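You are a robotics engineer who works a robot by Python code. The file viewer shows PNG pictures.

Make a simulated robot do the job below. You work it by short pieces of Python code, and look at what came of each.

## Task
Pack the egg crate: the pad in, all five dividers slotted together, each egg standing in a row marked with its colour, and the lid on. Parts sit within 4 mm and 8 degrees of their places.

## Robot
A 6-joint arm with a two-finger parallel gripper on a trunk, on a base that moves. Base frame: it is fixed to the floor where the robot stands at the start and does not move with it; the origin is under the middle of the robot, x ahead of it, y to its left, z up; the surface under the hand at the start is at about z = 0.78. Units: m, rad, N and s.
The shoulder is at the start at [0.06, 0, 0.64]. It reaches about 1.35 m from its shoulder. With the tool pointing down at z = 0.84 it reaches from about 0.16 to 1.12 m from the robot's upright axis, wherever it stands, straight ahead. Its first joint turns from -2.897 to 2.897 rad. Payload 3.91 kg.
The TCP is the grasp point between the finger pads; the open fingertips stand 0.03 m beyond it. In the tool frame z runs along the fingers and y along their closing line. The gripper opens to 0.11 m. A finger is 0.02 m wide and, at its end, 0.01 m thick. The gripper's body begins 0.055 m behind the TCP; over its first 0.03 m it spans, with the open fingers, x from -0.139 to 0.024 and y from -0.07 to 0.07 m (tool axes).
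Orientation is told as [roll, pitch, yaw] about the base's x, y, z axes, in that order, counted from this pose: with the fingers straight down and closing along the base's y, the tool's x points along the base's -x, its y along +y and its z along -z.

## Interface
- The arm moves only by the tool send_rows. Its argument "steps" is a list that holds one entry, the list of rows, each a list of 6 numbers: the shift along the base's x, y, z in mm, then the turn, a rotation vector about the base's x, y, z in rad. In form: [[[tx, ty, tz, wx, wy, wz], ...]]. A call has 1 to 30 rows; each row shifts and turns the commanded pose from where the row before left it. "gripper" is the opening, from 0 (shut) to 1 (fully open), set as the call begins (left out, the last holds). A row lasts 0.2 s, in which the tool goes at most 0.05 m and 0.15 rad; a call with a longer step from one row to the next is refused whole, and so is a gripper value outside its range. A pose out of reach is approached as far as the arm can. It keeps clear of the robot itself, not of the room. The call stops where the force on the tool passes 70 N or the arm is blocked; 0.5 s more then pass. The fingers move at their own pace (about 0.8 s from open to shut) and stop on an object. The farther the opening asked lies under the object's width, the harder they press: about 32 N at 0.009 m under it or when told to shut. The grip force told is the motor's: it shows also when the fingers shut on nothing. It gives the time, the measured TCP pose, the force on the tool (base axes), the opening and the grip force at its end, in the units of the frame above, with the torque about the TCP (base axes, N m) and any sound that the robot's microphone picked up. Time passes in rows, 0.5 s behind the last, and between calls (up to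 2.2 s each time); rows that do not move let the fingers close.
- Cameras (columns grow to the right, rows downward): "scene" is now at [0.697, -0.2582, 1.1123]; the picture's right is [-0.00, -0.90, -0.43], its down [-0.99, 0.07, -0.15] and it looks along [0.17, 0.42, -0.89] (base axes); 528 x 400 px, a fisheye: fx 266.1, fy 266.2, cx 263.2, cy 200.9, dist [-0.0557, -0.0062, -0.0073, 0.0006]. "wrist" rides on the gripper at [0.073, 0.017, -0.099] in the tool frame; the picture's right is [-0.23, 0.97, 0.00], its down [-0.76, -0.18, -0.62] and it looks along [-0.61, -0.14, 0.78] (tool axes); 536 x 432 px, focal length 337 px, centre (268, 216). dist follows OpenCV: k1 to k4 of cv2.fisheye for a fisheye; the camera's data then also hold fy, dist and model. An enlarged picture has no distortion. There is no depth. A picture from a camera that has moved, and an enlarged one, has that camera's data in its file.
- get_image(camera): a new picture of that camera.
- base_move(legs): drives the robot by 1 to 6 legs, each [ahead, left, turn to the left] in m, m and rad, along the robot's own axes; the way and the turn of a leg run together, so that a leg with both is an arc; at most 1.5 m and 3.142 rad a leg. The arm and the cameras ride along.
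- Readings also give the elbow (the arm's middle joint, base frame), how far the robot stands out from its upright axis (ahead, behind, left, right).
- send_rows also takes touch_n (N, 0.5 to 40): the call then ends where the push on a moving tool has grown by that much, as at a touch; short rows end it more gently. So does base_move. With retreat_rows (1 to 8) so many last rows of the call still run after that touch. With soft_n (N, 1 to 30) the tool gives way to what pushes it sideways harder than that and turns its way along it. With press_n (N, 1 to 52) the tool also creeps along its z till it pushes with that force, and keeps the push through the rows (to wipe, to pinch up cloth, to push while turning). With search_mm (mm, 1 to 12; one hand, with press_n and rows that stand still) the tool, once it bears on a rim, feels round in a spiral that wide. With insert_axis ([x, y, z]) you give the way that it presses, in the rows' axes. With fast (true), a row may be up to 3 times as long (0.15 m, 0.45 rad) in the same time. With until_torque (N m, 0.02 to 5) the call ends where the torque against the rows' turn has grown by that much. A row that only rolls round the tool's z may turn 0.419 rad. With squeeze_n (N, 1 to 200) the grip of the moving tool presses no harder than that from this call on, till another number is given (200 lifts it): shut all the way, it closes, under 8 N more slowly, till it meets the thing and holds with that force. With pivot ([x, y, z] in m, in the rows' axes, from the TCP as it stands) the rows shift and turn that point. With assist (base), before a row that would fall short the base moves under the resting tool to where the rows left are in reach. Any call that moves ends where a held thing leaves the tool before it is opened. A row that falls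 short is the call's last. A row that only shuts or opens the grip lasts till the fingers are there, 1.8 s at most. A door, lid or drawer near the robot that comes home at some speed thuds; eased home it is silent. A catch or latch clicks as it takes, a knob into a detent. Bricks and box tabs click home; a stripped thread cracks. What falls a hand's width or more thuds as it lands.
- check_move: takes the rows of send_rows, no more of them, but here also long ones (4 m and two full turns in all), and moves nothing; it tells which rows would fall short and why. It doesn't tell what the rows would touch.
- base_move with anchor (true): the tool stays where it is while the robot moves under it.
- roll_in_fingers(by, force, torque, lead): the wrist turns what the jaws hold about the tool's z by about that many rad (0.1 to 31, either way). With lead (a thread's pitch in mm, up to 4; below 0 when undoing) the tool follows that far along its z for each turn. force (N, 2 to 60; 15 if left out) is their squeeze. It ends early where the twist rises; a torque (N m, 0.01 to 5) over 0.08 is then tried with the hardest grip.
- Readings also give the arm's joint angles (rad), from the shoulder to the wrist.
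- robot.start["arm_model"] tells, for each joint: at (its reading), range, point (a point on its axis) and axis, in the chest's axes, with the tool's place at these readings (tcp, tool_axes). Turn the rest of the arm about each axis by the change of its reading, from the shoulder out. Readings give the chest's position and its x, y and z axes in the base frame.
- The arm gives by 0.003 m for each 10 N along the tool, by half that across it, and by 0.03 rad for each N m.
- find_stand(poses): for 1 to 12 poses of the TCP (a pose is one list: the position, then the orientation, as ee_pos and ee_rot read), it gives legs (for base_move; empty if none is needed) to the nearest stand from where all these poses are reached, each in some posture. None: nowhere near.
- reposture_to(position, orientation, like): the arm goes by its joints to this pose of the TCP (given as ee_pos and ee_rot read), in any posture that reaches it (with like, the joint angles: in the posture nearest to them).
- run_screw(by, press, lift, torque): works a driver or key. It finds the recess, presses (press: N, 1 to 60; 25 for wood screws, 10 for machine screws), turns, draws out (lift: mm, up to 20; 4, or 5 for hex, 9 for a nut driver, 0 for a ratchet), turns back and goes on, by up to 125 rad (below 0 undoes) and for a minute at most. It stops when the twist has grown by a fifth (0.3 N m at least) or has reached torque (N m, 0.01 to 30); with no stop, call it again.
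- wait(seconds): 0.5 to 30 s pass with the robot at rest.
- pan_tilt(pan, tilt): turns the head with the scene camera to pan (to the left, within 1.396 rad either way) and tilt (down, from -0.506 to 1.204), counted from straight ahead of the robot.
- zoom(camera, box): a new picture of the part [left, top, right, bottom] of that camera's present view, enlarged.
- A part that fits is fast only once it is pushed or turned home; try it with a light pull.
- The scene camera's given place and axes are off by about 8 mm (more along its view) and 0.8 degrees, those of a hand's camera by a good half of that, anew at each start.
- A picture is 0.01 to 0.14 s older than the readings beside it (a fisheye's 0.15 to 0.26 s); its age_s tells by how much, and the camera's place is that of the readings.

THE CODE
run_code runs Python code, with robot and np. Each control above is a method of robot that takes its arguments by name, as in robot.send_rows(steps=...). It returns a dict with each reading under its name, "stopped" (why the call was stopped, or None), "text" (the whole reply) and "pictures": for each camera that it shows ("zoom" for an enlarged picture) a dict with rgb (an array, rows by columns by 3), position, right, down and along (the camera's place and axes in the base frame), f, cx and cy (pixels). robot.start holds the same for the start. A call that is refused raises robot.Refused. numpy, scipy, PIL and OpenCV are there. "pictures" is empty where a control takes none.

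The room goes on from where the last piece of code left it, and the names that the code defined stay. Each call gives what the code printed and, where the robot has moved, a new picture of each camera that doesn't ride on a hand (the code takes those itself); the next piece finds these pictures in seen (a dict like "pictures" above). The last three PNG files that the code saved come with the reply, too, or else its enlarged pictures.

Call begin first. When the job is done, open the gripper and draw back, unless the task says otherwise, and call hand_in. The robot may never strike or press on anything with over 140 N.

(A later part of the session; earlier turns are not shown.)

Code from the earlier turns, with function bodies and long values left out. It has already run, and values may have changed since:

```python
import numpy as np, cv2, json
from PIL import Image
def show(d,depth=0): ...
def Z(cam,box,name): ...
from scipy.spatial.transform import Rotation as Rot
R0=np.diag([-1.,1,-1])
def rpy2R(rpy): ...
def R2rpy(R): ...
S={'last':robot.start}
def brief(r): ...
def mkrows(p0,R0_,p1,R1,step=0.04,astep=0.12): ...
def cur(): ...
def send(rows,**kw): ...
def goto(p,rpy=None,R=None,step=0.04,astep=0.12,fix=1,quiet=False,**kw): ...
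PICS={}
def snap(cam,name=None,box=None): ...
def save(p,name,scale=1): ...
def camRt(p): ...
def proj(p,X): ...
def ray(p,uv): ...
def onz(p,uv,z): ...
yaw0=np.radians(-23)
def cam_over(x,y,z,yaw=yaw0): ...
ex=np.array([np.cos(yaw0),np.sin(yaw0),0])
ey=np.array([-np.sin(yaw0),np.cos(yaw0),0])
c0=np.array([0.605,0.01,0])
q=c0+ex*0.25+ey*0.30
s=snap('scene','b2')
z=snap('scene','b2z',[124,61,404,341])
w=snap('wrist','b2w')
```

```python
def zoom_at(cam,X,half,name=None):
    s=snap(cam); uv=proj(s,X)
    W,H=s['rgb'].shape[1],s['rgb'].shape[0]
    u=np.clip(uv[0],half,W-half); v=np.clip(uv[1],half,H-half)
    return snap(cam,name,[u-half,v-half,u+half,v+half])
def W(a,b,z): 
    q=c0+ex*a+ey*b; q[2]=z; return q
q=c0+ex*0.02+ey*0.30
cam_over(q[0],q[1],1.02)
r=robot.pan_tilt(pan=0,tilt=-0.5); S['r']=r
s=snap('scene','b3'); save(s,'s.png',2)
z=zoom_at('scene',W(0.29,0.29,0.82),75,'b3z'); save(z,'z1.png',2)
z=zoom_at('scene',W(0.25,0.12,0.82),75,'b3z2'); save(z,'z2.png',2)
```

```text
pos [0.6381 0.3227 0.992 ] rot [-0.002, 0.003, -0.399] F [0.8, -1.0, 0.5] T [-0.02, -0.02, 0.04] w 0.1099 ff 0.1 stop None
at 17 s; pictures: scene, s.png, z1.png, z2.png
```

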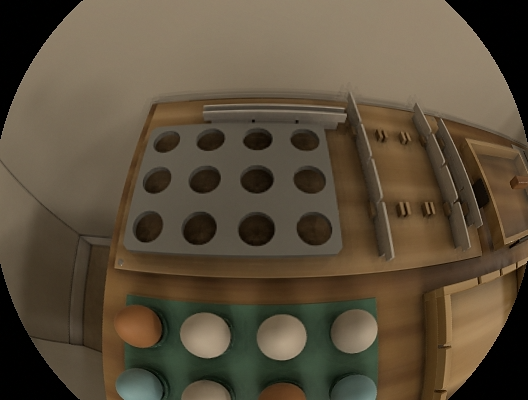

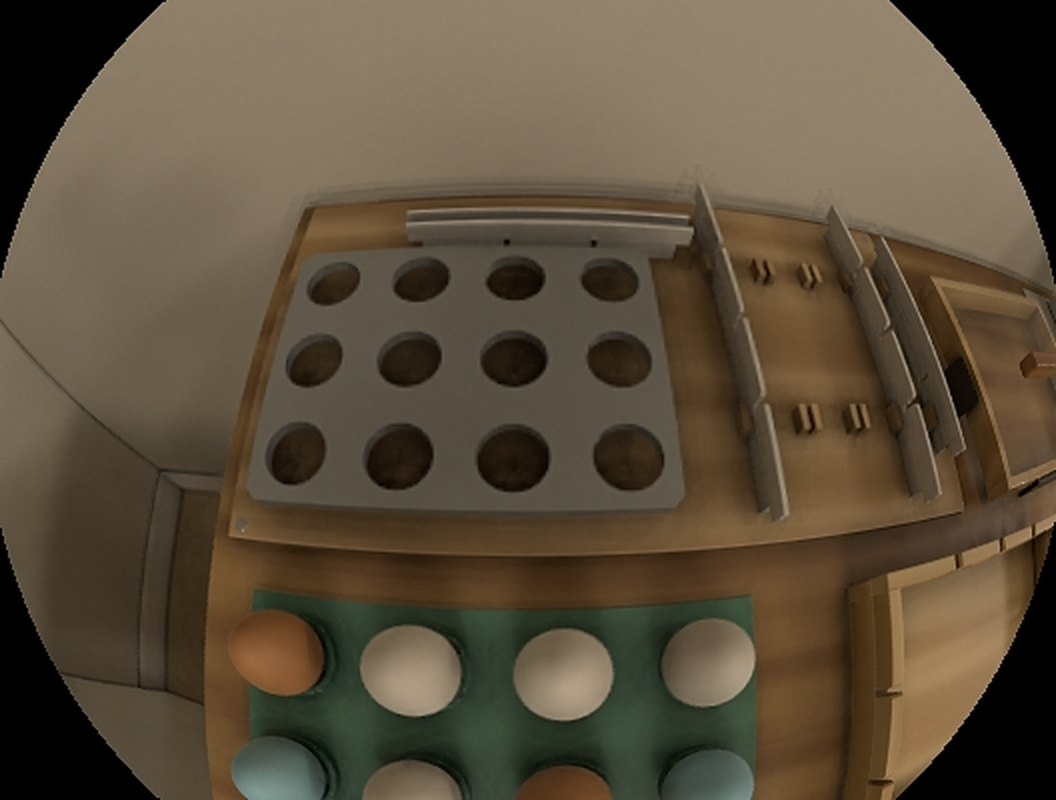

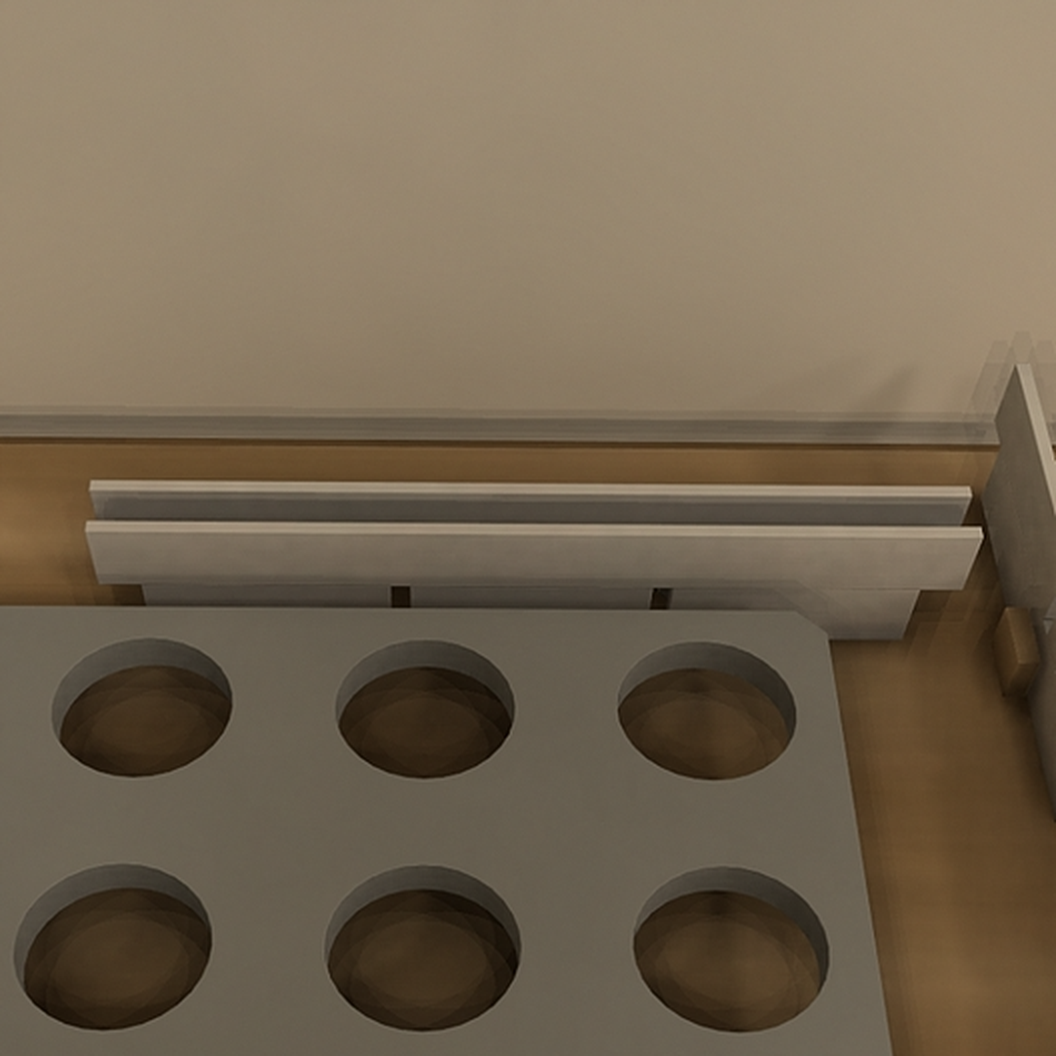

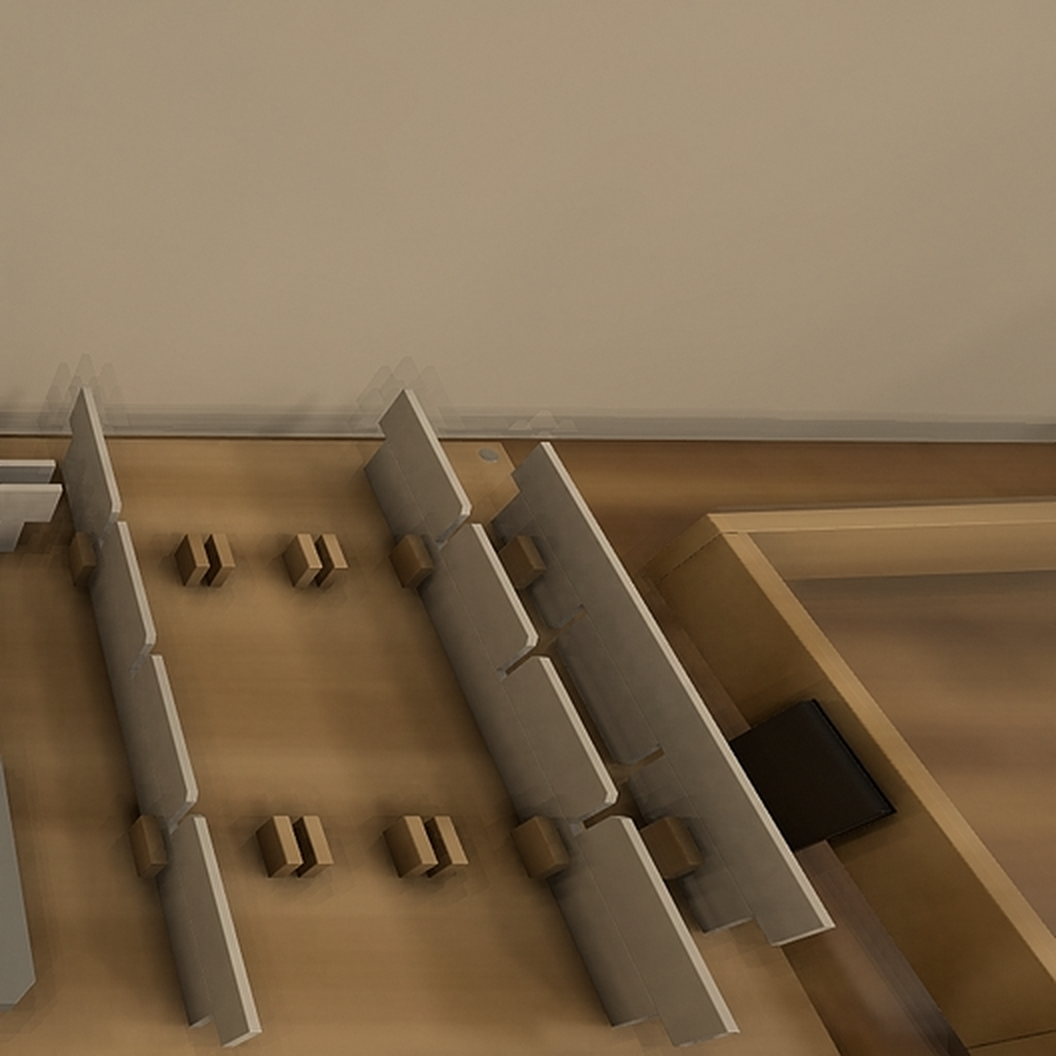

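```python
def tri(obs):
    A=np.zeros((3,3)); b=np.zeros(3); rs=[]
    for p,uv in obs:
        t,d=ray(p,uv); M=np.eye(3)-np.outer(d,d); A+=M; b+=M@t; rs.append((t,M))
    X=np.linalg.solve(A,b); return X,[round(np.linalg.norm(M@(X-t))*1000,1) for t,M in rs]
def toW(X): X=np.asarray(X); return np.stack([(X-c0)@ex,(X-c0)@ey,X[...,2]],-1)
def T2(name,*obs):
    X,e=tri([(PICS[n],(np.array(uv)+0.5)/2-0.5) for n,uv in obs]); print(name,np.round(toW(X),4),e); return X
T2('pad hole far right',('b1z',(199,464)),('b2z',(642,467)),('b3z',(707,711)))
T2('pad hole near right',('b1z',(201,738)),('b2z',(641,740)))
T2('long1 near top end',('b1z',(385,837)),('b2z',(835,838)),('b3z2',(254,1033)),('b0z',(84,207)))
T2('long1 far top end',('b1z',(382,229)),('b2z',(839,236)),('b3z2',(86,389)))
T2('short front right top end',('b1z',(335,363)),('b2z',(793,368)),('b3z',(982,531)))
T2('short back right top end',('b1z',(335,332)),('b2z',(793,338)),('b3z',(971,490)))
T2('crate corner far-left',('b1z',(521,950)),('b2z',(981,951)),('b0z',(214,302)))
T2('board corner',('b1z',(807,823)),('b0z',(539,249)))
T2('tray corner',('b1z',(380,880)),('b2z',(783,881)),('b0z',(113,318)))
for pt in [(0,0.6),(0,1.2),(1.39,0),(1.39,-0.5),(0,0)]:
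    r=robot.pan_tilt(pan=pt[0],tilt=pt[1]); S['r']=r; s=snap('scene'); p,Rc=cur()
    print(pt,r['head pan, tilt'],r['stopped'],np.round(Rc.T@(s['position']-p),4),np.round(Rc.T@s['along'],3),r['stands out'])
    if pt==(0,1.2): save(s,'s.png',2)
    if pt==(0,0.6): save(s,'s2.png',2)
```

```text
pad hole far right [0.2745 0.2514 0.8076] [np.float64(1.0), np.float64(1.2), np.float64(0.5)]
pad hole near right [0.1624 0.2519 0.8064] [np.float64(1.2), np.float64(1.2)]
long1 near top end [0.1262 0.1747 0.8163] [np.float64(0.6), np.float64(1.6), np.float64(1.4), np.float64(2.2)]
long1 far top end [0.3658 0.1751 0.8172] [np.float64(1.0), np.float64(1.4), np.float64(0.5)]
short front right top end [0.313  0.1934 0.8187] [np.float64(1.0), np.float64(1.4), np.float64(0.6)]
short back right top end [0.325  0.1935 0.8186] [np.float64(1.1), np.float64(1.5), np.float64(0.5)]
crate corner far-left [0.0862 0.1209 0.8243] [np.float64(0.4), np.float64(2.0), np.float64(2.4)]
board corner [ 0.1204 -0.0054  0.7867] [np.float64(2.1), np.float64(2.1)]
tray corner [0.0928 0.1835 0.7804] [np.float64(0.4), np.float64(1.9), np.float64(2.0)]
(0, 0.6) [0.0, 0.541] None [-0.0547 -0.0005 -0.0298] [ 0.515 -0.001  0.857] [0.752, 0.305, 0.391, 0.305]
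(0, 1.2) [0.0, 0.541] None [-0.0547 -0.0004 -0.0298] [ 0.515 -0.002  0.857] [0.752, 0.305, 0.391, 0.305]
(1.39, 0) [1.389, 0.002] None [-0.1097  0.0987 -0.1106] [0.004 0.983 0.181] [0.791, 0.305, 0.391, 0.305]
(1.39, -0.5) [1.389, -0.497] None [-0.1549  0.0749 -0.1149] [-0.476  0.865  0.159] [0.813, 0.305, 0.391, 0.305]
(0, 0) [0.0, 0.0] None [-0.1099 -0.0002 -0.0283] [ 0.001 -0.001  1.   ] [0.768, 0.305, 0.391, 0.305]
at 25 s; pictures: scene, s2.png, s.png
```

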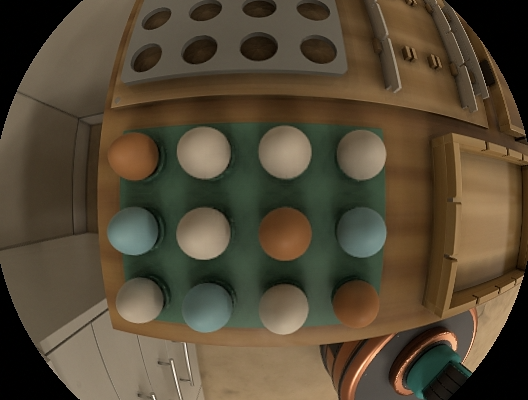

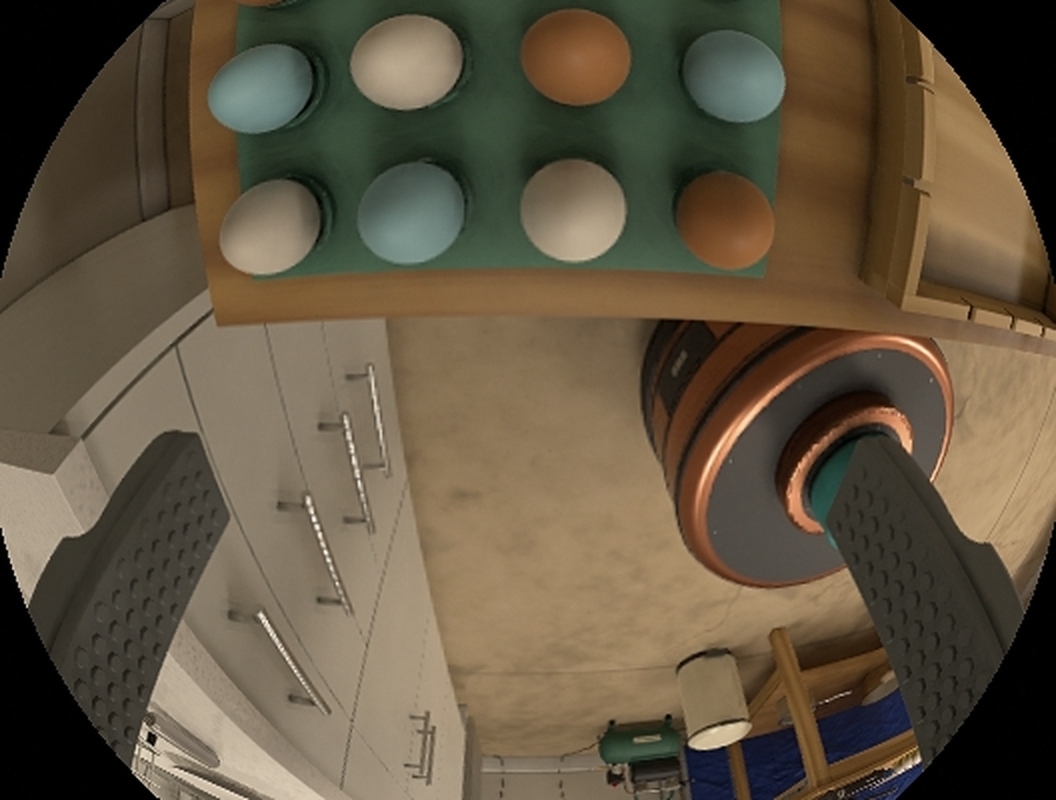

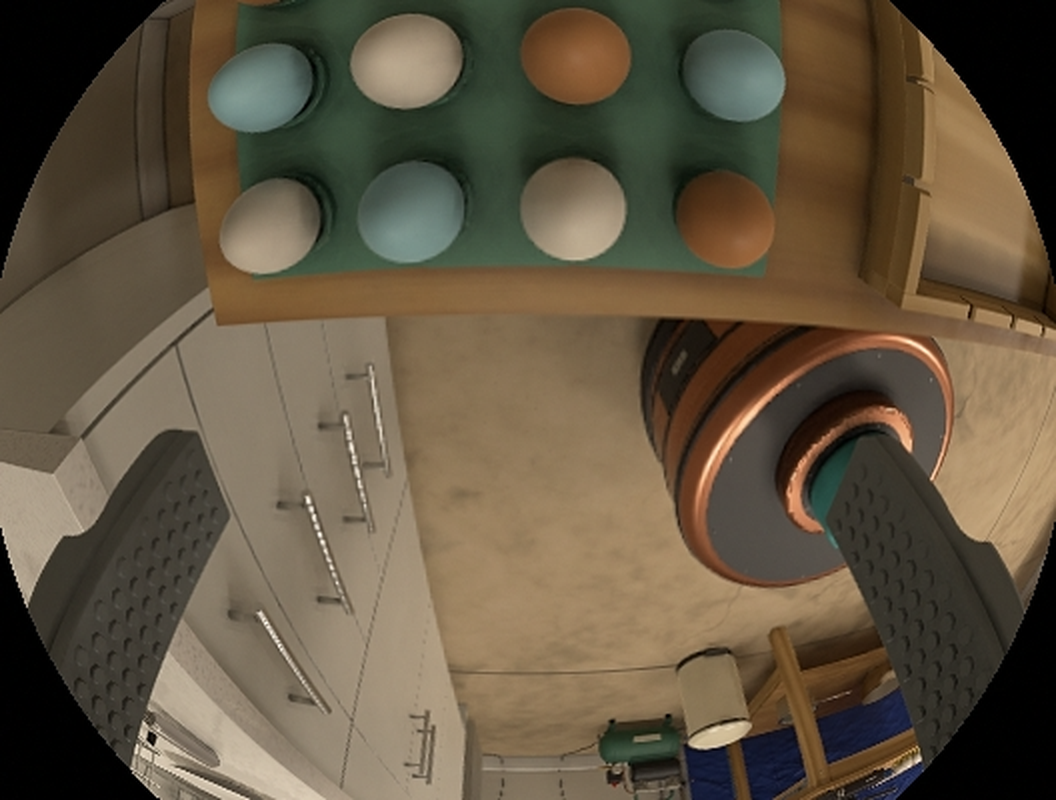

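```python
padc=W(0.218,0.335,0.807)
def Rw(yaw_deg,pitch=0,roll=0):
    # yaw relative to the work frame; pitch/roll about the hand's own (yawed) axes
    return Rot.from_euler('z',yaw0+np.radians(yaw_deg)).as_matrix()@Rot.from_euler('xy',[roll,pitch]).as_matrix()@R0
def head(pan,tilt):
    r=robot.pan_tilt(pan=pan,tilt=tilt); S['r']=r; return r
def zoom_pts(cam,P,name=None,margin=6):
    s=snap(cam); uv=proj(s,np.array(P)); Wd,H=s['rgb'].shape[1],s['rgb'].shape[0]
    lo=np.maximum(uv.min(0)-margin,0); hi=np.minimum(uv.max(0)+margin,[Wd,H])
    if (hi-lo).min()<20: return None
    return snap(cam,name,[lo[0],lo[1],hi[0],hi[1]])
padcorn=[padc+ex*a+ey*b for a in(-0.08,0.08) for b in (-0.105,0.105)]
CAL=[]
def calshot(tag,heads=((0,0),(0,0.54))):
    for i,h in enumerate(heads):
        if np.abs(np.array(S['r']['head pan, tilt'])-h).max()>0.01: head(*h)
        else: S['r']=robot.wait(seconds=0.5)
        n=f'{tag}s{i}'
        if zoom_pts('scene',padcorn,n) is not None: CAL.append(n)
    n=f'{tag}w'
    if zoom_pts('wrist',padcorn,n) is not None: CAL.append(n)
goto(W(0.14,0.33,1.02),R=Rw(0)); calshot('c0')
goto(W(0.20,0.27,1.02),R=Rw(90)); calshot('c1',((0,0.54),(0,0)))
print(S['r']['text'])
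def sheet(names,fn,cols=3,sz=500):
    rows=(len(names)+cols-1)//cols; im=Image.new('RGB',(cols*sz,rows*sz))
    for i,n in enumerate(names):
        a=Image.fromarray(PICS[n]['rgb'] if isinstance(n,str) else n); k=sz/max(a.size); a=a.resize((int(a.width*k),int(a.height*k)),Image.LANCZOS); im.paste(a,((i%cols)*sz,(i//cols)*sz))
    im.save(fn)
sheet(CAL,'sh.png')
```

```text
pos [0.8638 0.2597 1.0193] rot [-0.002, 0.003, -0.401] F [0.6, 1.0, -0.3] T [0.02, -0.02, 0.0] w 0.1099 ff 0.0 stop None
pos [0.8943 0.1802 1.0189] rot [-0.004, -0.005, 1.17] F [0.3, -0.4, 0.2] T [0.0, -0.01, -0.01] w 0.1099 ff 0.1 stop None
t: 34.8
ee_pos: [0.8946, 0.18, 1.019]
ee_rot: [-0.004, -0.005, 1.17]
contact_force: [0.0, -0.3, 0.1]
wrist_torque: [0.02, 0.01, 0.01]
grip_width: 0.1099
finger_force: 0.1
joint angles: [-0.211, 0.457, 0.0, 1.056, 0.003, 1.618, -0.956]
elbow: [0.354, 0.0662, 1.1503]
robot x, y, heading: [-0.0011, -0.0009, 0.001]
stands out: [0.977, 0.304, 0.309, 0.305]
chest position: [0.0629, -0.0007, 0.6379]
chest axes: [[1.0, 0.0, -0.005], [0.0, 1.0, -0.0009], [0.005, 0.0009, 1.0]]
head pan, tilt: [0.0, 0.002]
at 35 s; pictures: scene, sh.png
```

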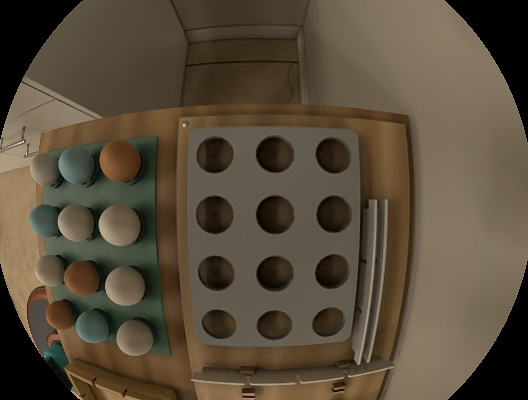

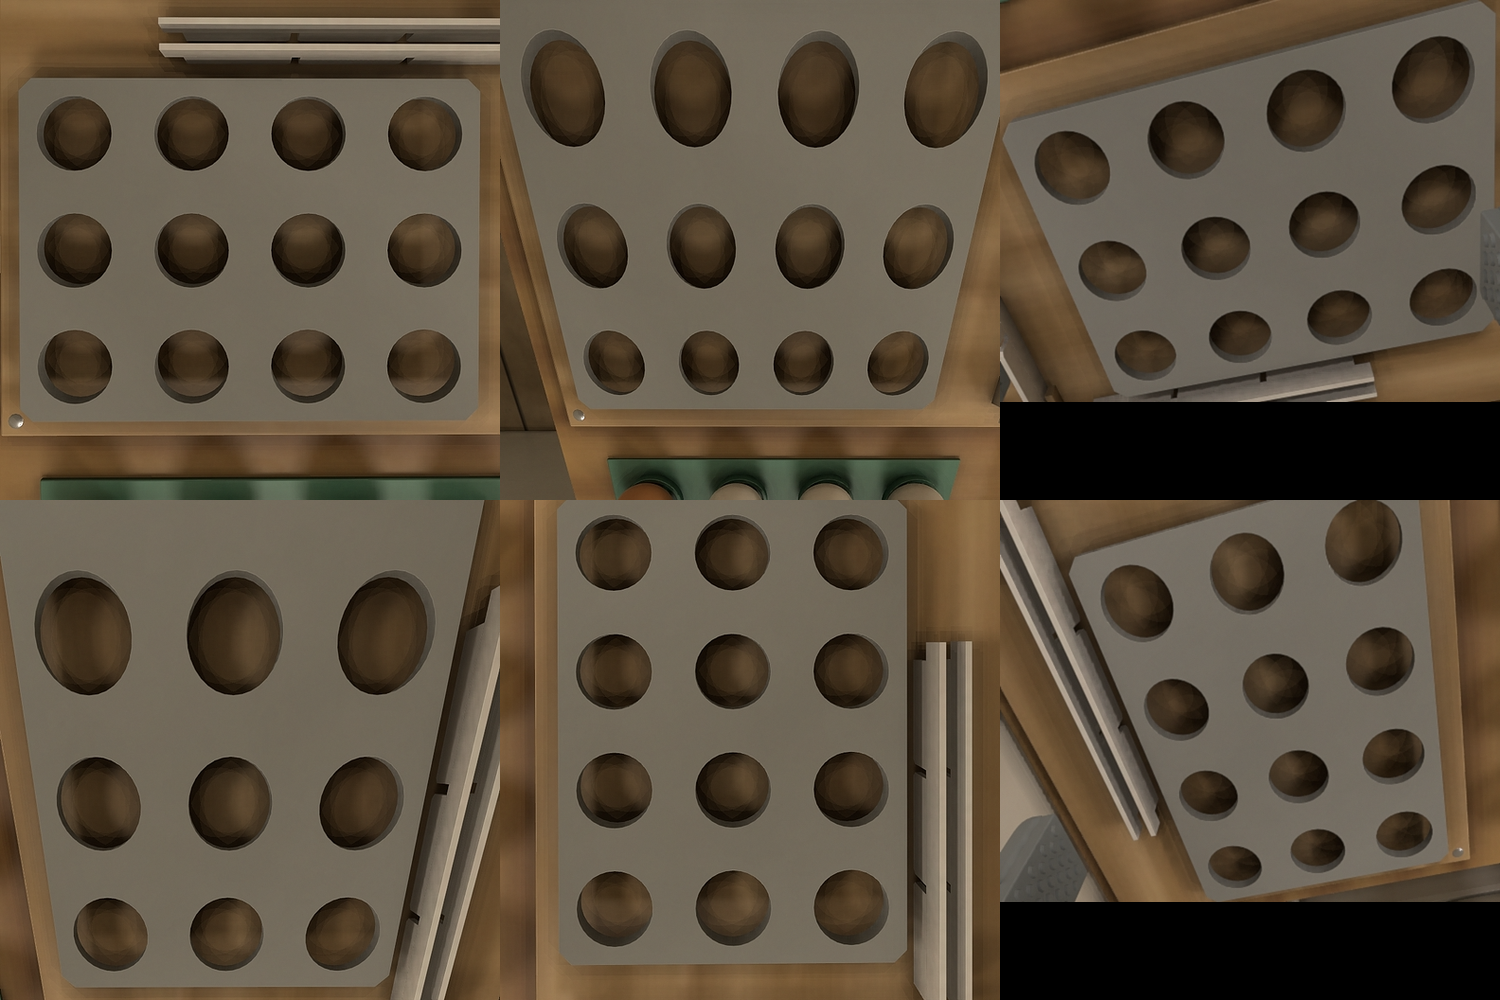

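```python
goto(W(0.18,0.28,0.96),R=Rw(90)); calshot('c2',((0,0),(0,0.54)))
goto(W(0.15,0.24,1.02),R=Rw(0,0,0.35)); calshot('c3',((0,0.54),(0,0)))
goto(W(0.15,0.42,1.02),R=Rw(0,0,-0.35)); calshot('c4',((0,0),(0,0.54)))
goto(W(0.18,0.40,1.02),R=Rw(-90)); calshot('c5',((0,0.54),(0,0)))
goto(W(0.16,0.36,0.97),R=Rw(-45)); calshot('c6',((0,0),(0,0.54)))
goto(W(0.06,0.33,1.0),R=Rw(0,-0.4,0)); calshot('c7',((0,0.54),(0,0)))
goto(W(0.16,0.33,1.04),R=Rw(0,0.3,0)); calshot('c8',((0,0),(0,-0.5)))
sheet(CAL[6:],'sh.png',6,260)
```

```text
pos [0.881  0.1967 0.9599] rot [0.007, -0.004, 1.167] F [-0.5, 0.2, -0.6] T [0.0, 0.02, -0.02] w 0.1099 ff 0.0 stop None
pos [0.8366 0.1739 1.0211] rot [0.351, -0.005, -0.401] F [-0.4, -0.6, -0.1] T [-0.02, -0.04, -0.01] w 0.1099 ff 0.0 stop None
pos [0.9051 0.3333 1.0179] rot [-0.324, -0.003, -0.402] F [0.5, -0.1, 0.0] T [-0.02, 0.04, -0.02] w 0.1099 ff 0.1 stop None
pos [0.9263 0.3076 1.0217] rot [0.007, 0.001, -1.967] F [-0.2, 0.1, 0.4] T [-0.01, 0.01, 0.01] w 0.1099 ff 0.1 stop None
pos [0.8944 0.2787 0.9689] rot [-0.005, 0.0, -1.189] F [-0.2, -0.9, 0.7] T [0.0, 0.02, 0.02] w 0.1099 ff 0.0 stop None
pos [0.7902 0.2879 1.0003] rot [0.007, -0.398, -0.405] F [0.7, -0.4, -0.1] T [0.01, 0.02, 0.02] w 0.1099 ff 0.0 stop None
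pos [0.8809 0.2509 1.04  ] rot [-0.004, 0.297, -0.408] F [0.8, -0.4, 0.5] T [0.01, 0.04, 0.02] w 0.1099 ff 0.1 stop None
at 67 s; pictures: scene, sh.png
```

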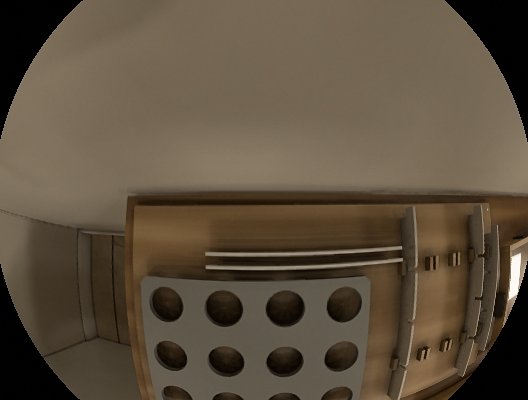

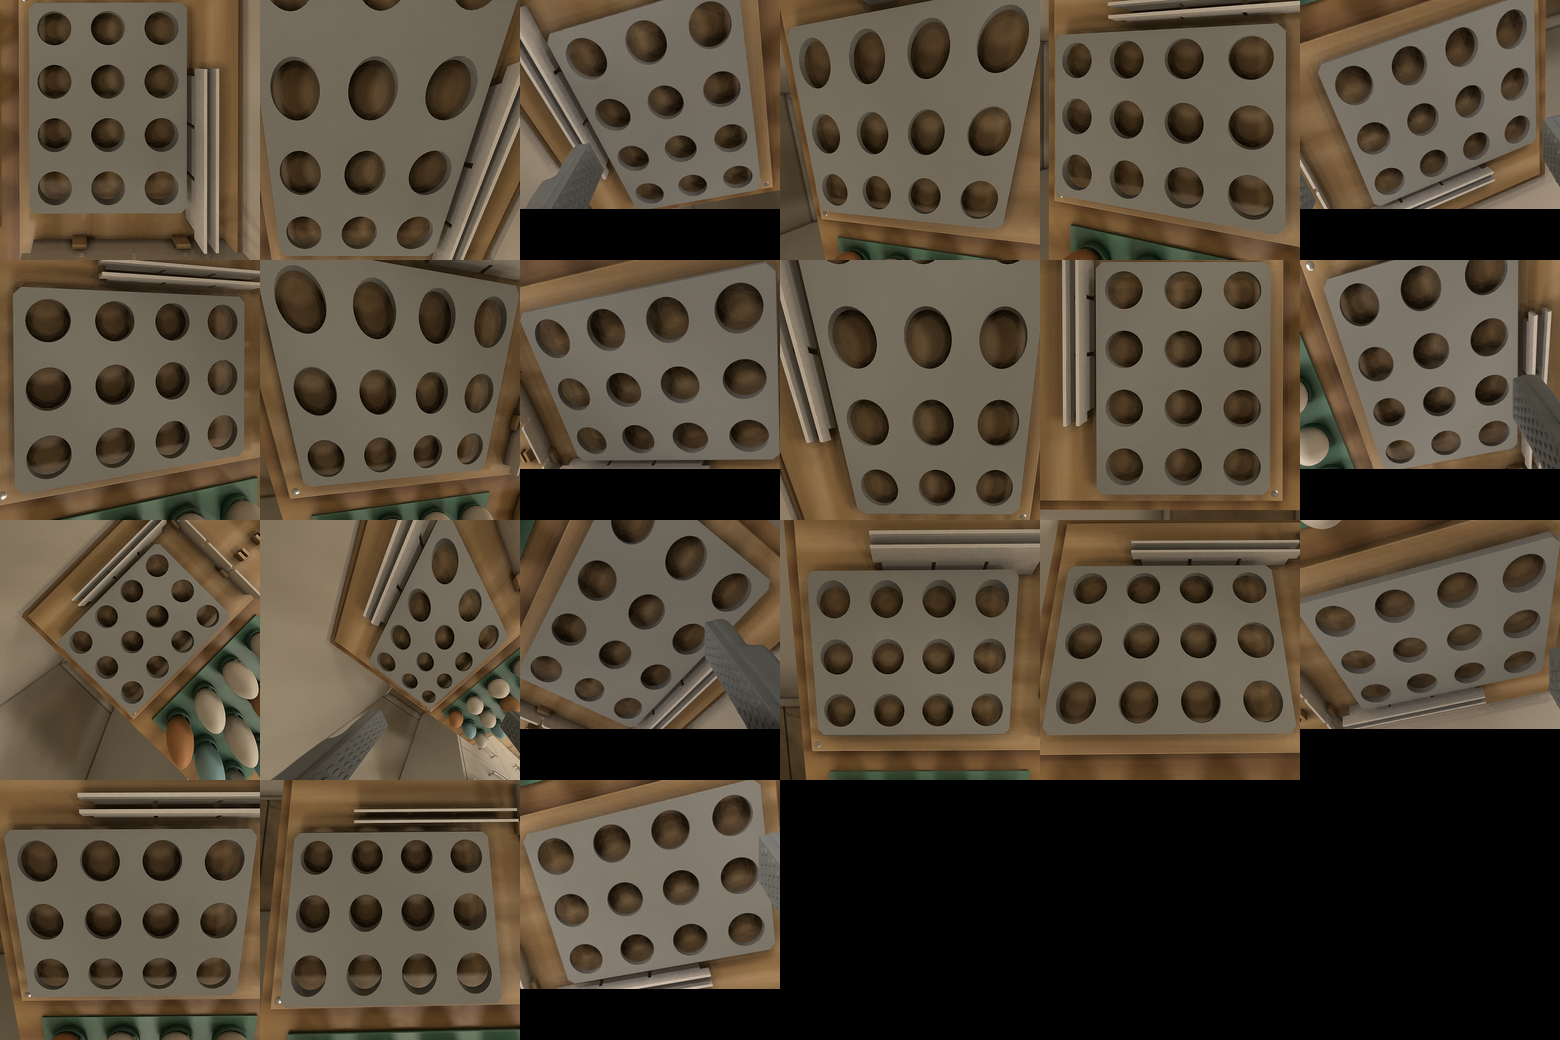

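```python
goto(W(0.05,0.30,1.04),R=Rw(0))
from scipy.optimize import least_squares
from scipy import ndimage as ndi
def sample(p,X):
    uv=proj(p,X); im=p['rgb'].astype(np.float32)
    out=np.stack([ndi.map_coordinates(im[...,c],[uv[...,1],uv[...,0]],order=1,cval=np.nan) for c in range(3)],-1)
    return out
def ortho(p,a0,a1,b0,b1,z,res=0.0005):
    A,B=np.meshgrid(np.arange(a1,a0,-res),np.arange(b1,b0,-res),indexing='ij')
    X=c0+A[...,None]*ex+B[...,None]*ey; X[...,2]=z
    return np.nan_to_num(sample(p,X)).astype(np.uint8)
def findhole(p,C,r0=0.0175,iters=3):
    C=C.copy(); th=np.linspace(0,2*np.pi,72,endpoint=False)
    for it in range(iters):
        rr=np.arange(r0+(0.008 if it==0 else 0.004),r0-0.008,-0.0001)
        D=np.stack([np.cos(th),np.sin(th),0*th],-1)
        I=sample(p,C+D[:,None,:]*rr[None,:,None])
        if np.isnan(I).any(): return None
        g=ndi.gaussian_filter1d(I.mean(-1),1.5,axis=1)
        pts=[]
        for i in range(len(th)):
            top=np.median(g[i,:12]); idx=np.where(g[i]<top-6)[0]
            if len(idx)==0 or idx[0]<5: continue
            j=idx[0]; gr=-np.gradient(g[i]); lo=max(j-3,0); k=lo+np.argmax(gr[lo:j+8])
            pts.append(C[:2]+D[i,:2]*rr[k])
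        if len(pts)<40: return None
        pts=np.array(pts)
        f=least_squares(lambda x:(np.linalg.norm(pts-x[:2],axis=1)-x[2])*1000,np.r_[C[:2],r0],loss='cauchy',f_scale=0.15)
        C[:2]=f.x[:2]
    return C,f.x[2],np.median(np.abs(f.fun))
grid=[(i,j) for i in (-1,0,1) for j in (-1.5,-0.5,0.5,1.5)]
def detect(pcorr=lambda p:p,pc=padc,pitch=0.056):
    OBS=[]
    for n in CAL+['b1z','b2z','b3z']:
        p=pcorr(PICS[n]); o=[]
        for (i,j) in grid:
            h=findhole(p,pc+ex*i*pitch+ey*j*pitch)
            if h is not None and h[2]<0.2 and abs(h[1]-0.0175)<0.0012: o.append(((i,j),proj(p,h[0]),h[1],h[2]))
        print(n,len(o),np.round(np.mean([x[2] for x in o])*1000,2) if o else '',end=' | ')
        if len(o)>=4: OBS.append((n,o))
    return OBS
OBS=detect()
```

```text
pos [0.7678 0.2673 1.0414] rot [0.002, 0.002, -0.395] F [-0.4, 0.0, -1.0] T [-0.01, 0.01, 0.03] w 0.1099 ff 0.0 stop None
c0s0 12 17.82 | c0s1 8 17.77 | c0w 12 17.97 | c1s0 9 17.77 | c1s1 12 17.8 | c1w 11 17.91 | c2s0 12 17.79 | c2s1 9 17.77 | c2w 11 17.99 | c3s0 10 17.75 | c3s1 12 17.85 | c3w 12 17.85 | c4s0 12 17.8 | c4s1 10 17.84 | c4w 12 17.98 | c5s0 9 17.76 | c5s1 12 17.82 | c5w 10 17.87 | c6s0 12 17.8 | c6s1 12 17.75 | c6w 11 17.88 | c7s0 12 17.93 | c7s1 12 17.97 | c7w 12 18.14 | c8s0 12 17.77 | c8s1 12 17.79 | c8w 12 17.8 | b1z 5 17.83 | b2z 12 17.79 | b3z 3 18.15 |
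at 69 s; pictures: scene
```

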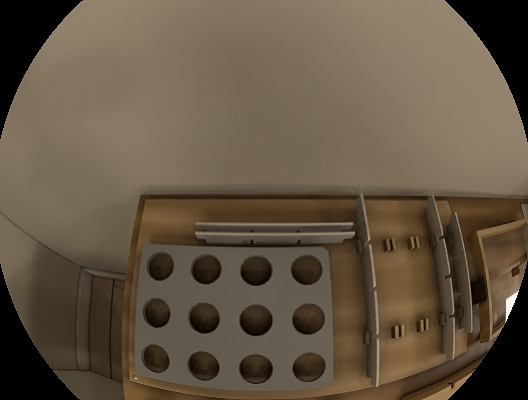

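```python
CORR={'scene':np.zeros(6),'wrist':np.zeros(6)}
def corr(p,c=None):
    if p.get('corrected'): return p
    c=CORR[p['cam']] if c is None else c
    Rm,t=camRt(p); R2=Rm@Rot.from_rotvec(c[3:6]).as_matrix(); q=dict(p)
    q['position']=t+Rm@c[:3]; q['right'],q['down'],q['along']=R2.T; q['corrected']=True
    return q
def padpts(x,ij):
    Rp=Rot.from_euler('xyz',[x[3],x[4],yaw0+x[5]]).as_matrix()
    return x[:3]+np.array([[i*x[6],j*x[6],0] for i,j in ij])@Rp.T
def resid(x,pp=0.5,split=False):
    cs={'scene':x[7:13],'wrist':x[13:19]}; out=[]
    for n,o in OBS:
        p=corr(PICS[n],cs[PICS[n]['cam']]); X=padpts(x,[a[0] for a in o]); uv=np.array([a[1] for a in o])
        t,d=ray(p,uv); v=X-t; e=(v-d*(v*d).sum(1,keepdims=True))*1000
        out.append(e if split else e.ravel())
    if split: return out
    return np.concatenate(out+[x[7:10]*100,x[13:16]*100,x[3:5]*100])
x0=np.r_[padc,0,0,0,0.056,np.zeros(12)]
f=least_squares(resid,x0,x_scale=0.001)
x=f.x; np.set_printoptions(suppress=True,precision=4,linewidth=160)
print('pad',toW(x[:3]),x[3:7]); print('scene',x[7:13]); print('wrist',x[13:19]); print('rms',np.sqrt(np.mean(f.fun**2)))
for (n,o),e in zip(OBS,resid(x,split=True)): print(n,np.round(e.mean(0),2),np.round(e.std(0),2))
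```

```text
pad [0.2123 0.3357 0.8081] [ 0.0002 -0.0015  0.0114  0.0562]
scene [-0.0019  0.0016 -0.0008 -0.0093  0.0061 -0.0098]
wrist [ 0.0033 -0.0025 -0.0017  0.0029 -0.0038 -0.005 ]
rms 0.362108044457178
c0s0 [ 0.17 -0.09 -0.02] [0.03 0.03 0.04]
c0s1 [ 0.12 -0.15  0.01] [0.07 0.04 0.03]
c0w [-1.27  0.1  -0.59] [0.07 0.16 0.21]
c1s0 [-0.39 -0.11  0.02] [0.06 0.07 0.07]
c1s1 [-0.32 -0.06  0.02] [0.04 0.04 0.06]
c1w [1.01 0.62 0.49] [0.28 0.13 0.09]
c2s0 [-0.21  0.14 -0.07] [0.04 0.05 0.06]
c2s1 [-0.28  0.09 -0.05] [0.05 0.06 0.06]
c2w [-0.1  -0.27 -0.22] [0.2  0.15 0.18]
c3s0 [-0.21 -0.08 -0.03] [0.14 0.08 0.04]
c3s1 [-0.16 -0.05 -0.  ] [0.04 0.06 0.02]
c3w [0.16 1.07 0.24] [0.04 0.09 0.21]
c4s0 [ 0.14  0.05 -0.05] [0.04 0.06 0.04]
c4s1 [ 0.3  -0.03 -0.01] [0.04 0.1  0.08]
c4w [-0.25 -0.2   0.  ] [0.05 0.21 0.11]
c5s0 [-0.06 -0.07  0.01] [0.06 0.08 0.02]
c5s1 [ 0.03 -0.    0.02] [0.05 0.04 0.03]
c5w [ 0.15  0.68 -0.3 ] [0.1  0.2  0.09]
c6s0 [-0.15 -0.26 -0.07] [0.05 0.05 0.08]
c6s1 [-0.21 -0.2   0.01] [0.1  0.1  0.09]
c6w [1.02 0.1  0.16] [0.09 0.1  0.18]
c7s0 [-0.18  0.04 -0.04] [0.13 0.09 0.05]
c7s1 [-0.36  0.13 -0.08] [0.04 0.04 0.05]
c7w [0.46 0.07 0.28] [0.2  0.35 0.15]
c8s0 [ 0.12 -0.01 -0.02] [0.04 0.03 0.03]
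c8s1 [ 0.06 -0.09 -0.04] [0.03 0.04 0.03]
c8w [ 0.57 -1.12  0.3 ] [0.04 0.09 0.17]
b1z [-0.5   0.22  0.1 ] [0.2  0.17 0.04]
b2z [ 0.12 -0.33 -0.04] [0.06 0.06 0.06]
at 69 s; pictures: none, as the robot has not moved
```

```python
CORR['scene']=x[7:13].copy(); CORR['wrist']=x[13:19].copy(); xcal=x.copy()
for n in CAL:
    p=PICS[n]; Re=rpy2R(p['ee_rot']); Rm,t=camRt(p)
    if p['cam']=='wrist' or abs(p['head'][1])<0.01:
        Rl=Re.T@Rm
        if p['cam']=='wrist':
            if n=='c0w': Rref=Rl
            rv=Rot.from_matrix(Rl@Rref.T).as_rotvec()
        else:
            if n=='c0s0': Rrefs=Rl
            rv=Rot.from_matrix(Rl@Rrefs.T).as_rotvec()
        print(n,p['head'],np.round(Re.T@(t-p['ee_pos'])*1000,1),np.round(rv*1000,1))
for i in range(3):
    r=robot.wait(seconds=0.5); S['r']=r; brief(r); s=snap('scene'); w=snap('wrist'); print(s['position'],s['along'],w['position'],w['along'])
```

```text
c0s0 (0.0, 0.0) [-109.7   -0.2  -28.8] [0. 0. 0.]
c0w (0.0, 0.538) [ 73.1  17.  -98.4] [0. 0. 0.]
c1s1 (0.0, 0.002) [-109.9   -0.4  -30.2] [-0.9 -0.5  1.4]
c1w (0.0, 0.002) [ 73.8  18.  -99. ] [1.4 0.8 3.8]
c2s0 (0.0, 0.002) [-110.1    0.3  -29.9] [ 0.6 -0.5  1.7]
c2w (0.0, 0.538) [ 72.5  17.5 -98.9] [ 1.6 -0.6  3.1]
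c3s1 (0.0, 0.002) [-110.6   -0.6  -29.5] [-3.1  1.5  0.2]
c3w (0.0, 0.002) [ 72.5  15.4 -98.5] [-1.6  0.2  0.6]
c4s0 (0.0, 0.002) [-109.6   -0.5  -29.1] [0.1 3.  0.5]
c4w (0.0, 0.541) [ 73.8  17.5 -98.4] [2.  1.5 2.7]
c5s1 (0.0, 0.0) [-110.    -0.7  -28.3] [ 0.6 -0.1  2.5]
c5w (0.0, 0.0) [ 72.3  16.9 -96.8] [2.7 2.8 4. ]
c6s0 (0.0, 0.0) [-109.2   -0.5  -29.9] [-1.1 -2.3 -0.6]
c6w (0.0, 0.541) [ 74.6  14.8 -97.8] [-0.8 -0.5  1.1]
c7s1 (0.0, 0.0) [-109.1    0.5  -29.3] [ 0.3 -1.6  1.7]
c7w (0.0, 0.0) [ 76.   17.8 -99.1] [ 1.1 -1.5  3.6]
c8s0 (0.0, 0.0) [-109.8    0.7  -29.5] [ 0.4 -0.7 -0.7]
c8w (0.0, -0.497) [ 74.8  18.4 -97.1] [-0.3  0.9  1.3]
pos [0.7679 0.2673 1.0412] rot [0.002, 0.002, -0.395] F [0.1, 0.2, -0.4] T [-0.01, 0.03, 0.06] w 0.1099 ff 0.0 stop None
[0.91   0.2072 1.0946] [ 0.4397 -0.1835 -0.8792] [0.7059 0.312  1.1392] [ 0.5055 -0.3635 -0.7824]
pos [0.768  0.2673 1.0412] rot [0.002, 0.002, -0.395] F [0.2, -0.2, -0.3] T [0.02, 0.0, 0.03] w 0.1099 ff 0.2 stop None
[0.91   0.2072 1.0946] [ 0.4397 -0.1835 -0.8792] [0.706  0.312  1.1392] [ 0.5056 -0.3635 -0.7824]
pos [0.768  0.2673 1.0412] rot [0.002, 0.002, -0.395] F [-0.5, 0.4, 0.3] T [0.01, 0.03, -0.03] w 0.1099 ff 0.0 stop None
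[0.91   0.2072 1.0946] [ 0.4397 -0.1835 -0.8792] [0.706  0.312  1.1392] [ 0.5055 -0.3635 -0.7824]
at 71 s; pictures: scene
```

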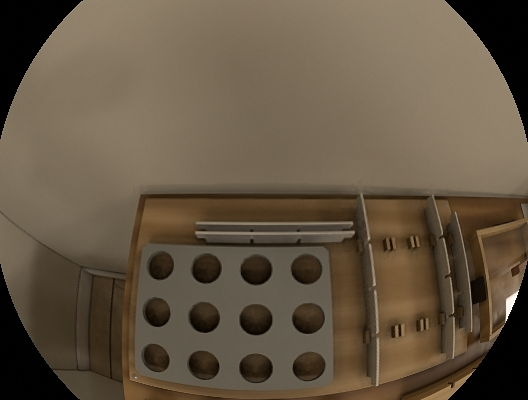

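```python
Rh0=np.array([[0,-1,0],[1,0,0],[0,0,1.]]).T  # columns right, down, along in tool axes
def headT(h,tilt):
    Rt=Rot.from_euler('y',tilt).as_matrix()
    return Rt@Rh0, h[:3]+Rt@np.array([h[3],0,h[4]])
names=[n for n in PICS if PICS[n]['cam']=='scene' and abs(PICS[n]['head'][0])<0.01]
def hres(h):
    out=[]
    for n in names:
        p=PICS[n]; Re=rpy2R(p['ee_rot']); Rm,t=camRt(p); Rl,tl=headT(h,p['head'][1])
        out+=list((Re.T@(t-p['ee_pos'])-tl)*1000)
    return np.array(out)
fh=least_squares(hres,[-0.09,0,-0.13,-0.015,0.1],x_scale=0.001); HK=fh.x; print(HK,np.std(fh.fun.reshape(-1,3),0))
rv=[]
for n in names:
    p=PICS[n]; Re=rpy2R(p['ee_rot']); Rm,t=camRt(p); Rl,tl=headT(HK,p['head'][1]); rv.append(Rot.from_matrix(Re.T@Rm@Rl.T).as_rotvec())
print(np.mean(rv,0)*1000,np.std(rv,0)*1000)
def tool_from_scene(p):
    Rm,t=camRt(p); Rl,tl=headT(HK,p['head'][1]); Re=Rm@Rl.T; return t-Re@tl,Re
# wrist camera on the tool
WR0=np.array([[-0.227,0.974,0],[-0.761,-0.178,-0.623],[-0.607,-0.141,0.782]]).T
U,_,Vt=np.linalg.svd(WR0); WR0=U@Vt; WT0=np.array([0.073,0.017,-0.099])
for n in CAL:
    if n.endswith('w'): PICS[n]['tool']=tool_from_scene(PICS[n[:-1]+'s1'])
def corr(p,c=None):
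    if p.get('corrected'): return p
    c=CORR[p['cam']] if c is None else c
    if p['cam']=='wrist' and 'tool' in p: tp,Re=p['tool']; Rm=Re@WR0; t=tp+Re@WT0
    else: Rm,t=camRt(p)
    R2=Rm@Rot.from_rotvec(c[3:6]).as_matrix(); q=dict(p)
    q['position']=t+Rm@c[:3]; q['right'],q['down'],q['along']=R2.T; q['corrected']=True
    return q
f=least_squares(resid,xcal,x_scale=0.001); x=f.x
CORR['scene']=x[7:13].copy(); CORR['wrist']=x[13:19].copy()
OBS=detect(corr,x[:3],x[6]); print()
f=least_squares(resid,x,x_scale=0.001); x=f.x; xcal=x.copy()
CORR['scene']=x[7:13].copy(); CORR['wrist']=x[13:19].copy()
print('pad',toW(x[:3]),x[3:7]); print('scene',x[7:13]); print('wrist',x[13:19]); print('rms',np.sqrt(np.mean(f.fun**2)))
for (n,o),e in zip(OBS,resid(x,split=True)): print(n,np.round(e.mean(0),2),np.round(e.std(0),2))
```

```text
[-0.0854 -0.0002 -0.1298 -0.0246  0.1005] [0.4897 0.4893 0.602 ]
[ 0.5769 -0.05    0.2844] [0.9878 1.1444 1.1647]
c0s0 12 17.82 | c0s1 9 17.8 | c0w 12 17.71 | c1s0 9 17.8 | c1s1 10 17.81 | c1w 11 17.71 | c2s0 12 17.83 | c2s1 8 17.83 | c2w 11 17.71 | c3s0 11 17.8 | c3s1 12 17.81 | c3w 12 17.72 | c4s0 12 17.83 | c4s1 11 17.81 | c4w 12 17.71 | c5s0 9 17.8 | c5s1 12 17.81 | c5w 10 17.71 | c6s0 12 17.81 | c6s1 12 17.78 | c6w 11 17.7 | c7s0 12 17.8 | c7s1 12 17.82 | c7w 12 17.72 | c8s0 12 17.82 | c8s1 12 17.83 | c8w 12 17.72 | b1z 3 17.76 | b2z 12 17.77 | b3z 3 17.82 | 
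pad [0.2124 0.3356 0.8084] [-0.0005  0.0007  0.0122  0.0561]
scene [-0.0019  0.0017 -0.0008 -0.0085  0.0063 -0.0099]
wrist [ 0.0015 -0.0011  0.0001  0.0103  0.0014 -0.0049]
rms 0.16858012588625595
c0s0 [ 0.16 -0.09 -0.04] [0.04 0.05 0.03]
c0s1 [ 0.17 -0.22 -0.  ] [0.02 0.02 0.05]
c0w [0.03 0.1  0.  ] [0.04 0.06 0.04]
c1s0 [-0.3  -0.23  0.01] [0.01 0.02 0.07]
c1s1 [-0.29 -0.22  0.05] [0.04 0.05 0.09]
c1w [0.28 0.14 0.14] [0.07 0.04 0.06]
c2s0 [-0.14 -0.02 -0.04] [0.07 0.07 0.06]
c2s1 [-0.16 -0.02 -0.04] [0.06 0.04 0.05]
c2w [0.29 0.29 0.24] [0.08 0.03 0.11]
c3s0 [-0.17 -0.02 -0.03] [0.04 0.03 0.03]
c3s1 [-0.14  0.06  0.03] [0.05 0.02 0.03]
c3w [0.33 0.07 0.17] [0.06 0.13 0.05]
c4s0 [ 0.1  -0.04 -0.03] [0.03 0.06 0.02]
c4s1 [ 0.29 -0.15  0.02] [0.02 0.06 0.05]
c4w [ 0.02 -0.02  0.04] [0.05 0.08 0.06]
c5s0 [ 0.06 -0.12  0.  ] [0.02 0.01 0.02]
c5s1 [0.22 0.01 0.03] [0.05 0.04 0.04]
c5w [-0.08  0.48 -0.19] [0.09 0.11 0.05]
c6s0 [-0.06 -0.22 -0.07] [0.03 0.05 0.06]
c6s1 [-0.13 -0.22 -0.01] [0.06 0.05 0.09]
c6w [-0.03  0.23 -0.09] [0.05 0.12 0.03]
c7s0 [-0.07 -0.01 -0.03] [0.02 0.02 0.01]
c7s1 [-0.27  0.11 -0.09] [0.07 0.05 0.06]
c7w [0.15 0.02 0.13] [0.02 0.05 0.07]
c8s0 [ 0.09  0.   -0.03] [0.02 0.04 0.02]
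c8s1 [-0.04 -0.04  0.01] [0.06 0.03 0.02]
c8w [-0.47  0.29 -0.15] [0.03 0.06 0.06]
b2z [ 0.09 -0.26 -0.05] [0.07 0.04 0.05]
at 71 s; pictures: none, as the robot has not moved
```

```python
def snap(cam,name=None,box=None):
    if box is None: p=robot.get_image(camera=cam)['pictures'][cam]
    else: p=robot.zoom(camera=cam,box=[float(b) for b in box])['pictures']['zoom']
    p=dict(p); p['ee_pos']=np.array(S['r']['ee_pos']); p['ee_rot']=np.array(S['r']['ee_rot']); p['cam']=cam; p['head']=tuple(S['r']['head pan, tilt'])
    for k in ['position','right','down','along']: p[k]=np.array(p[k],float)
    if cam=='wrist': p['tool']=tool()
    elif abs(p['head'][0])<0.01: p['tool']=tool_from_scene(p)
    p=corr(p)
    if name: PICS[name]=p
    return p
def tool():
    if abs(S['r']['head pan, tilt'][0])>0.01: return cur()
    p=dict(robot.get_image(camera='scene')['pictures']['scene']); p['head']=tuple(S['r']['head pan, tilt'])
    return tool_from_scene(p)
for n in list(PICS): PICS[n]=corr(PICS[n])
def Wrot(R):
    # (yaw deg, pitch, roll) in the work frame
    e=Rot.from_matrix(Rot.from_euler('z',-yaw0).as_matrix()@R@R0.T).as_euler('xyz'); return np.degrees(e[::-1])
def status(r=None):
    r=r or S['r']; p,R=tool(); F=np.array(r['contact_force']); T=np.array(r['wrist_torque'])
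    print('W',np.round(toW(p)*1000,1),'ypr',np.round(Wrot(R),2),'F',np.round([F@ex,F@ey,F[2]],1),'T',np.round([T@ex,T@ey,T[2]],2),'w',r['grip_width'],'ff',r['finger_force'],'stop',r['stopped'],r.get('sound',''))
def go(p,R=None,step=0.04,astep=0.12,fix=2,tol=0.0004,atol=0.003,quiet=False,**kw):
    p0,Rc=tool()
    if R is None: R=S.get('Rt',Rc)
    S['Rt']=R
    rows=mkrows(p0,Rc,p,R,step,astep)
    while rows:
        r=send(rows[:30],**kw); rows=rows[30:]
        if r['stopped']: print('STOPPED',r['text']); status(); return r
    kw.pop('gripper',None)
    for i in range(fix):
        p0,Rc=tool()
        if np.linalg.norm(p0-p)<tol and np.linalg.norm(Rot.from_matrix(R@Rc.T).as_rotvec())<atol: break
        r=send(mkrows(p0,Rc,p,R,step,astep),**kw)
        if r['stopped']: print('STOPPED',r['text']); break
    if not quiet: status()
    return r
def gridimg(p,a0,a1,b0,b1,z,res=0.00025,tick=0.01):
    im=ortho(p,a0,a1,b0,b1,z,res).copy()
    for a in np.arange(np.ceil(a0/tick)*tick,a1,tick):
        y=int(round((a1-a)/res)); cv2.line(im,(0,y),(10,y),(255,255,0),1); cv2.putText(im,'%d'%round(a*1000),(12,y+4),cv2.FONT_HERSHEY_SIMPLEX,0.38,(255,255,0),1,cv2.LINE_AA)
    for b in np.arange(np.ceil(b0/tick)*tick,b1,tick):
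        xx=int(round((b1-b)/res)); cv2.line(im,(xx,0),(xx,10),(255,255,0),1); cv2.putText(im,'%d'%round(b*1000),(xx-12,22),cv2.FONT_HERSHEY_SIMPLEX,0.38,(255,255,0),1,cv2.LINE_AA)
    return im
head(0,0)
go(W(-0.11,0,1.0),Rw(0))
cr=[W(a,b,0.825) for a in(-0.1,0.1) for b in(-0.13,0.13)]
z=zoom_pts('scene',cr,'k0',0); save(z,'z1.png',2)
for i,(a,b) in enumerate([(1,1),(1,-1),(-1,1),(-1,-1)]):
    zoom_pts('scene',[W(a*aa,b*bb,0.825) for aa in(-0.005,0.1) for bb in(-0.005,0.13)],f'k0q{i}',0)
go(W(-0.30,0,0.93),Rw(0)); head(0,-0.5)
z=zoom_pts('scene',[W(a,b,zz) for a in(-0.1,0.1) for b in(-0.13,0.13) for zz in (0.78,0.83)],'k1',0); save(z,'z2.png',2)
z=zoom_pts('wrist',[W(-0.095,b,zz) for b in(-0.13,0.13) for zz in (0.78,0.83)],'k1w',0); save(z,'z3.png',2)
```

```text
W [-109.7   -0.1  999.5] ypr [-0.14  0.3   0.4 ] F [ 0.6 -0.1  1. ] T [-0.02  0.01 -0.01] w 0.1099 ff 0.0 stop None 
W [-299.3   -0.2  929.8] ypr [-0.12 -0.    0.13] F [0.2 0.1 0.9] T [ 0.02 -0.01  0.01] w 0.1099 ff 0.1 stop None
at 81 s; pictures: scene, z1.png, z2.png, z3.png
```

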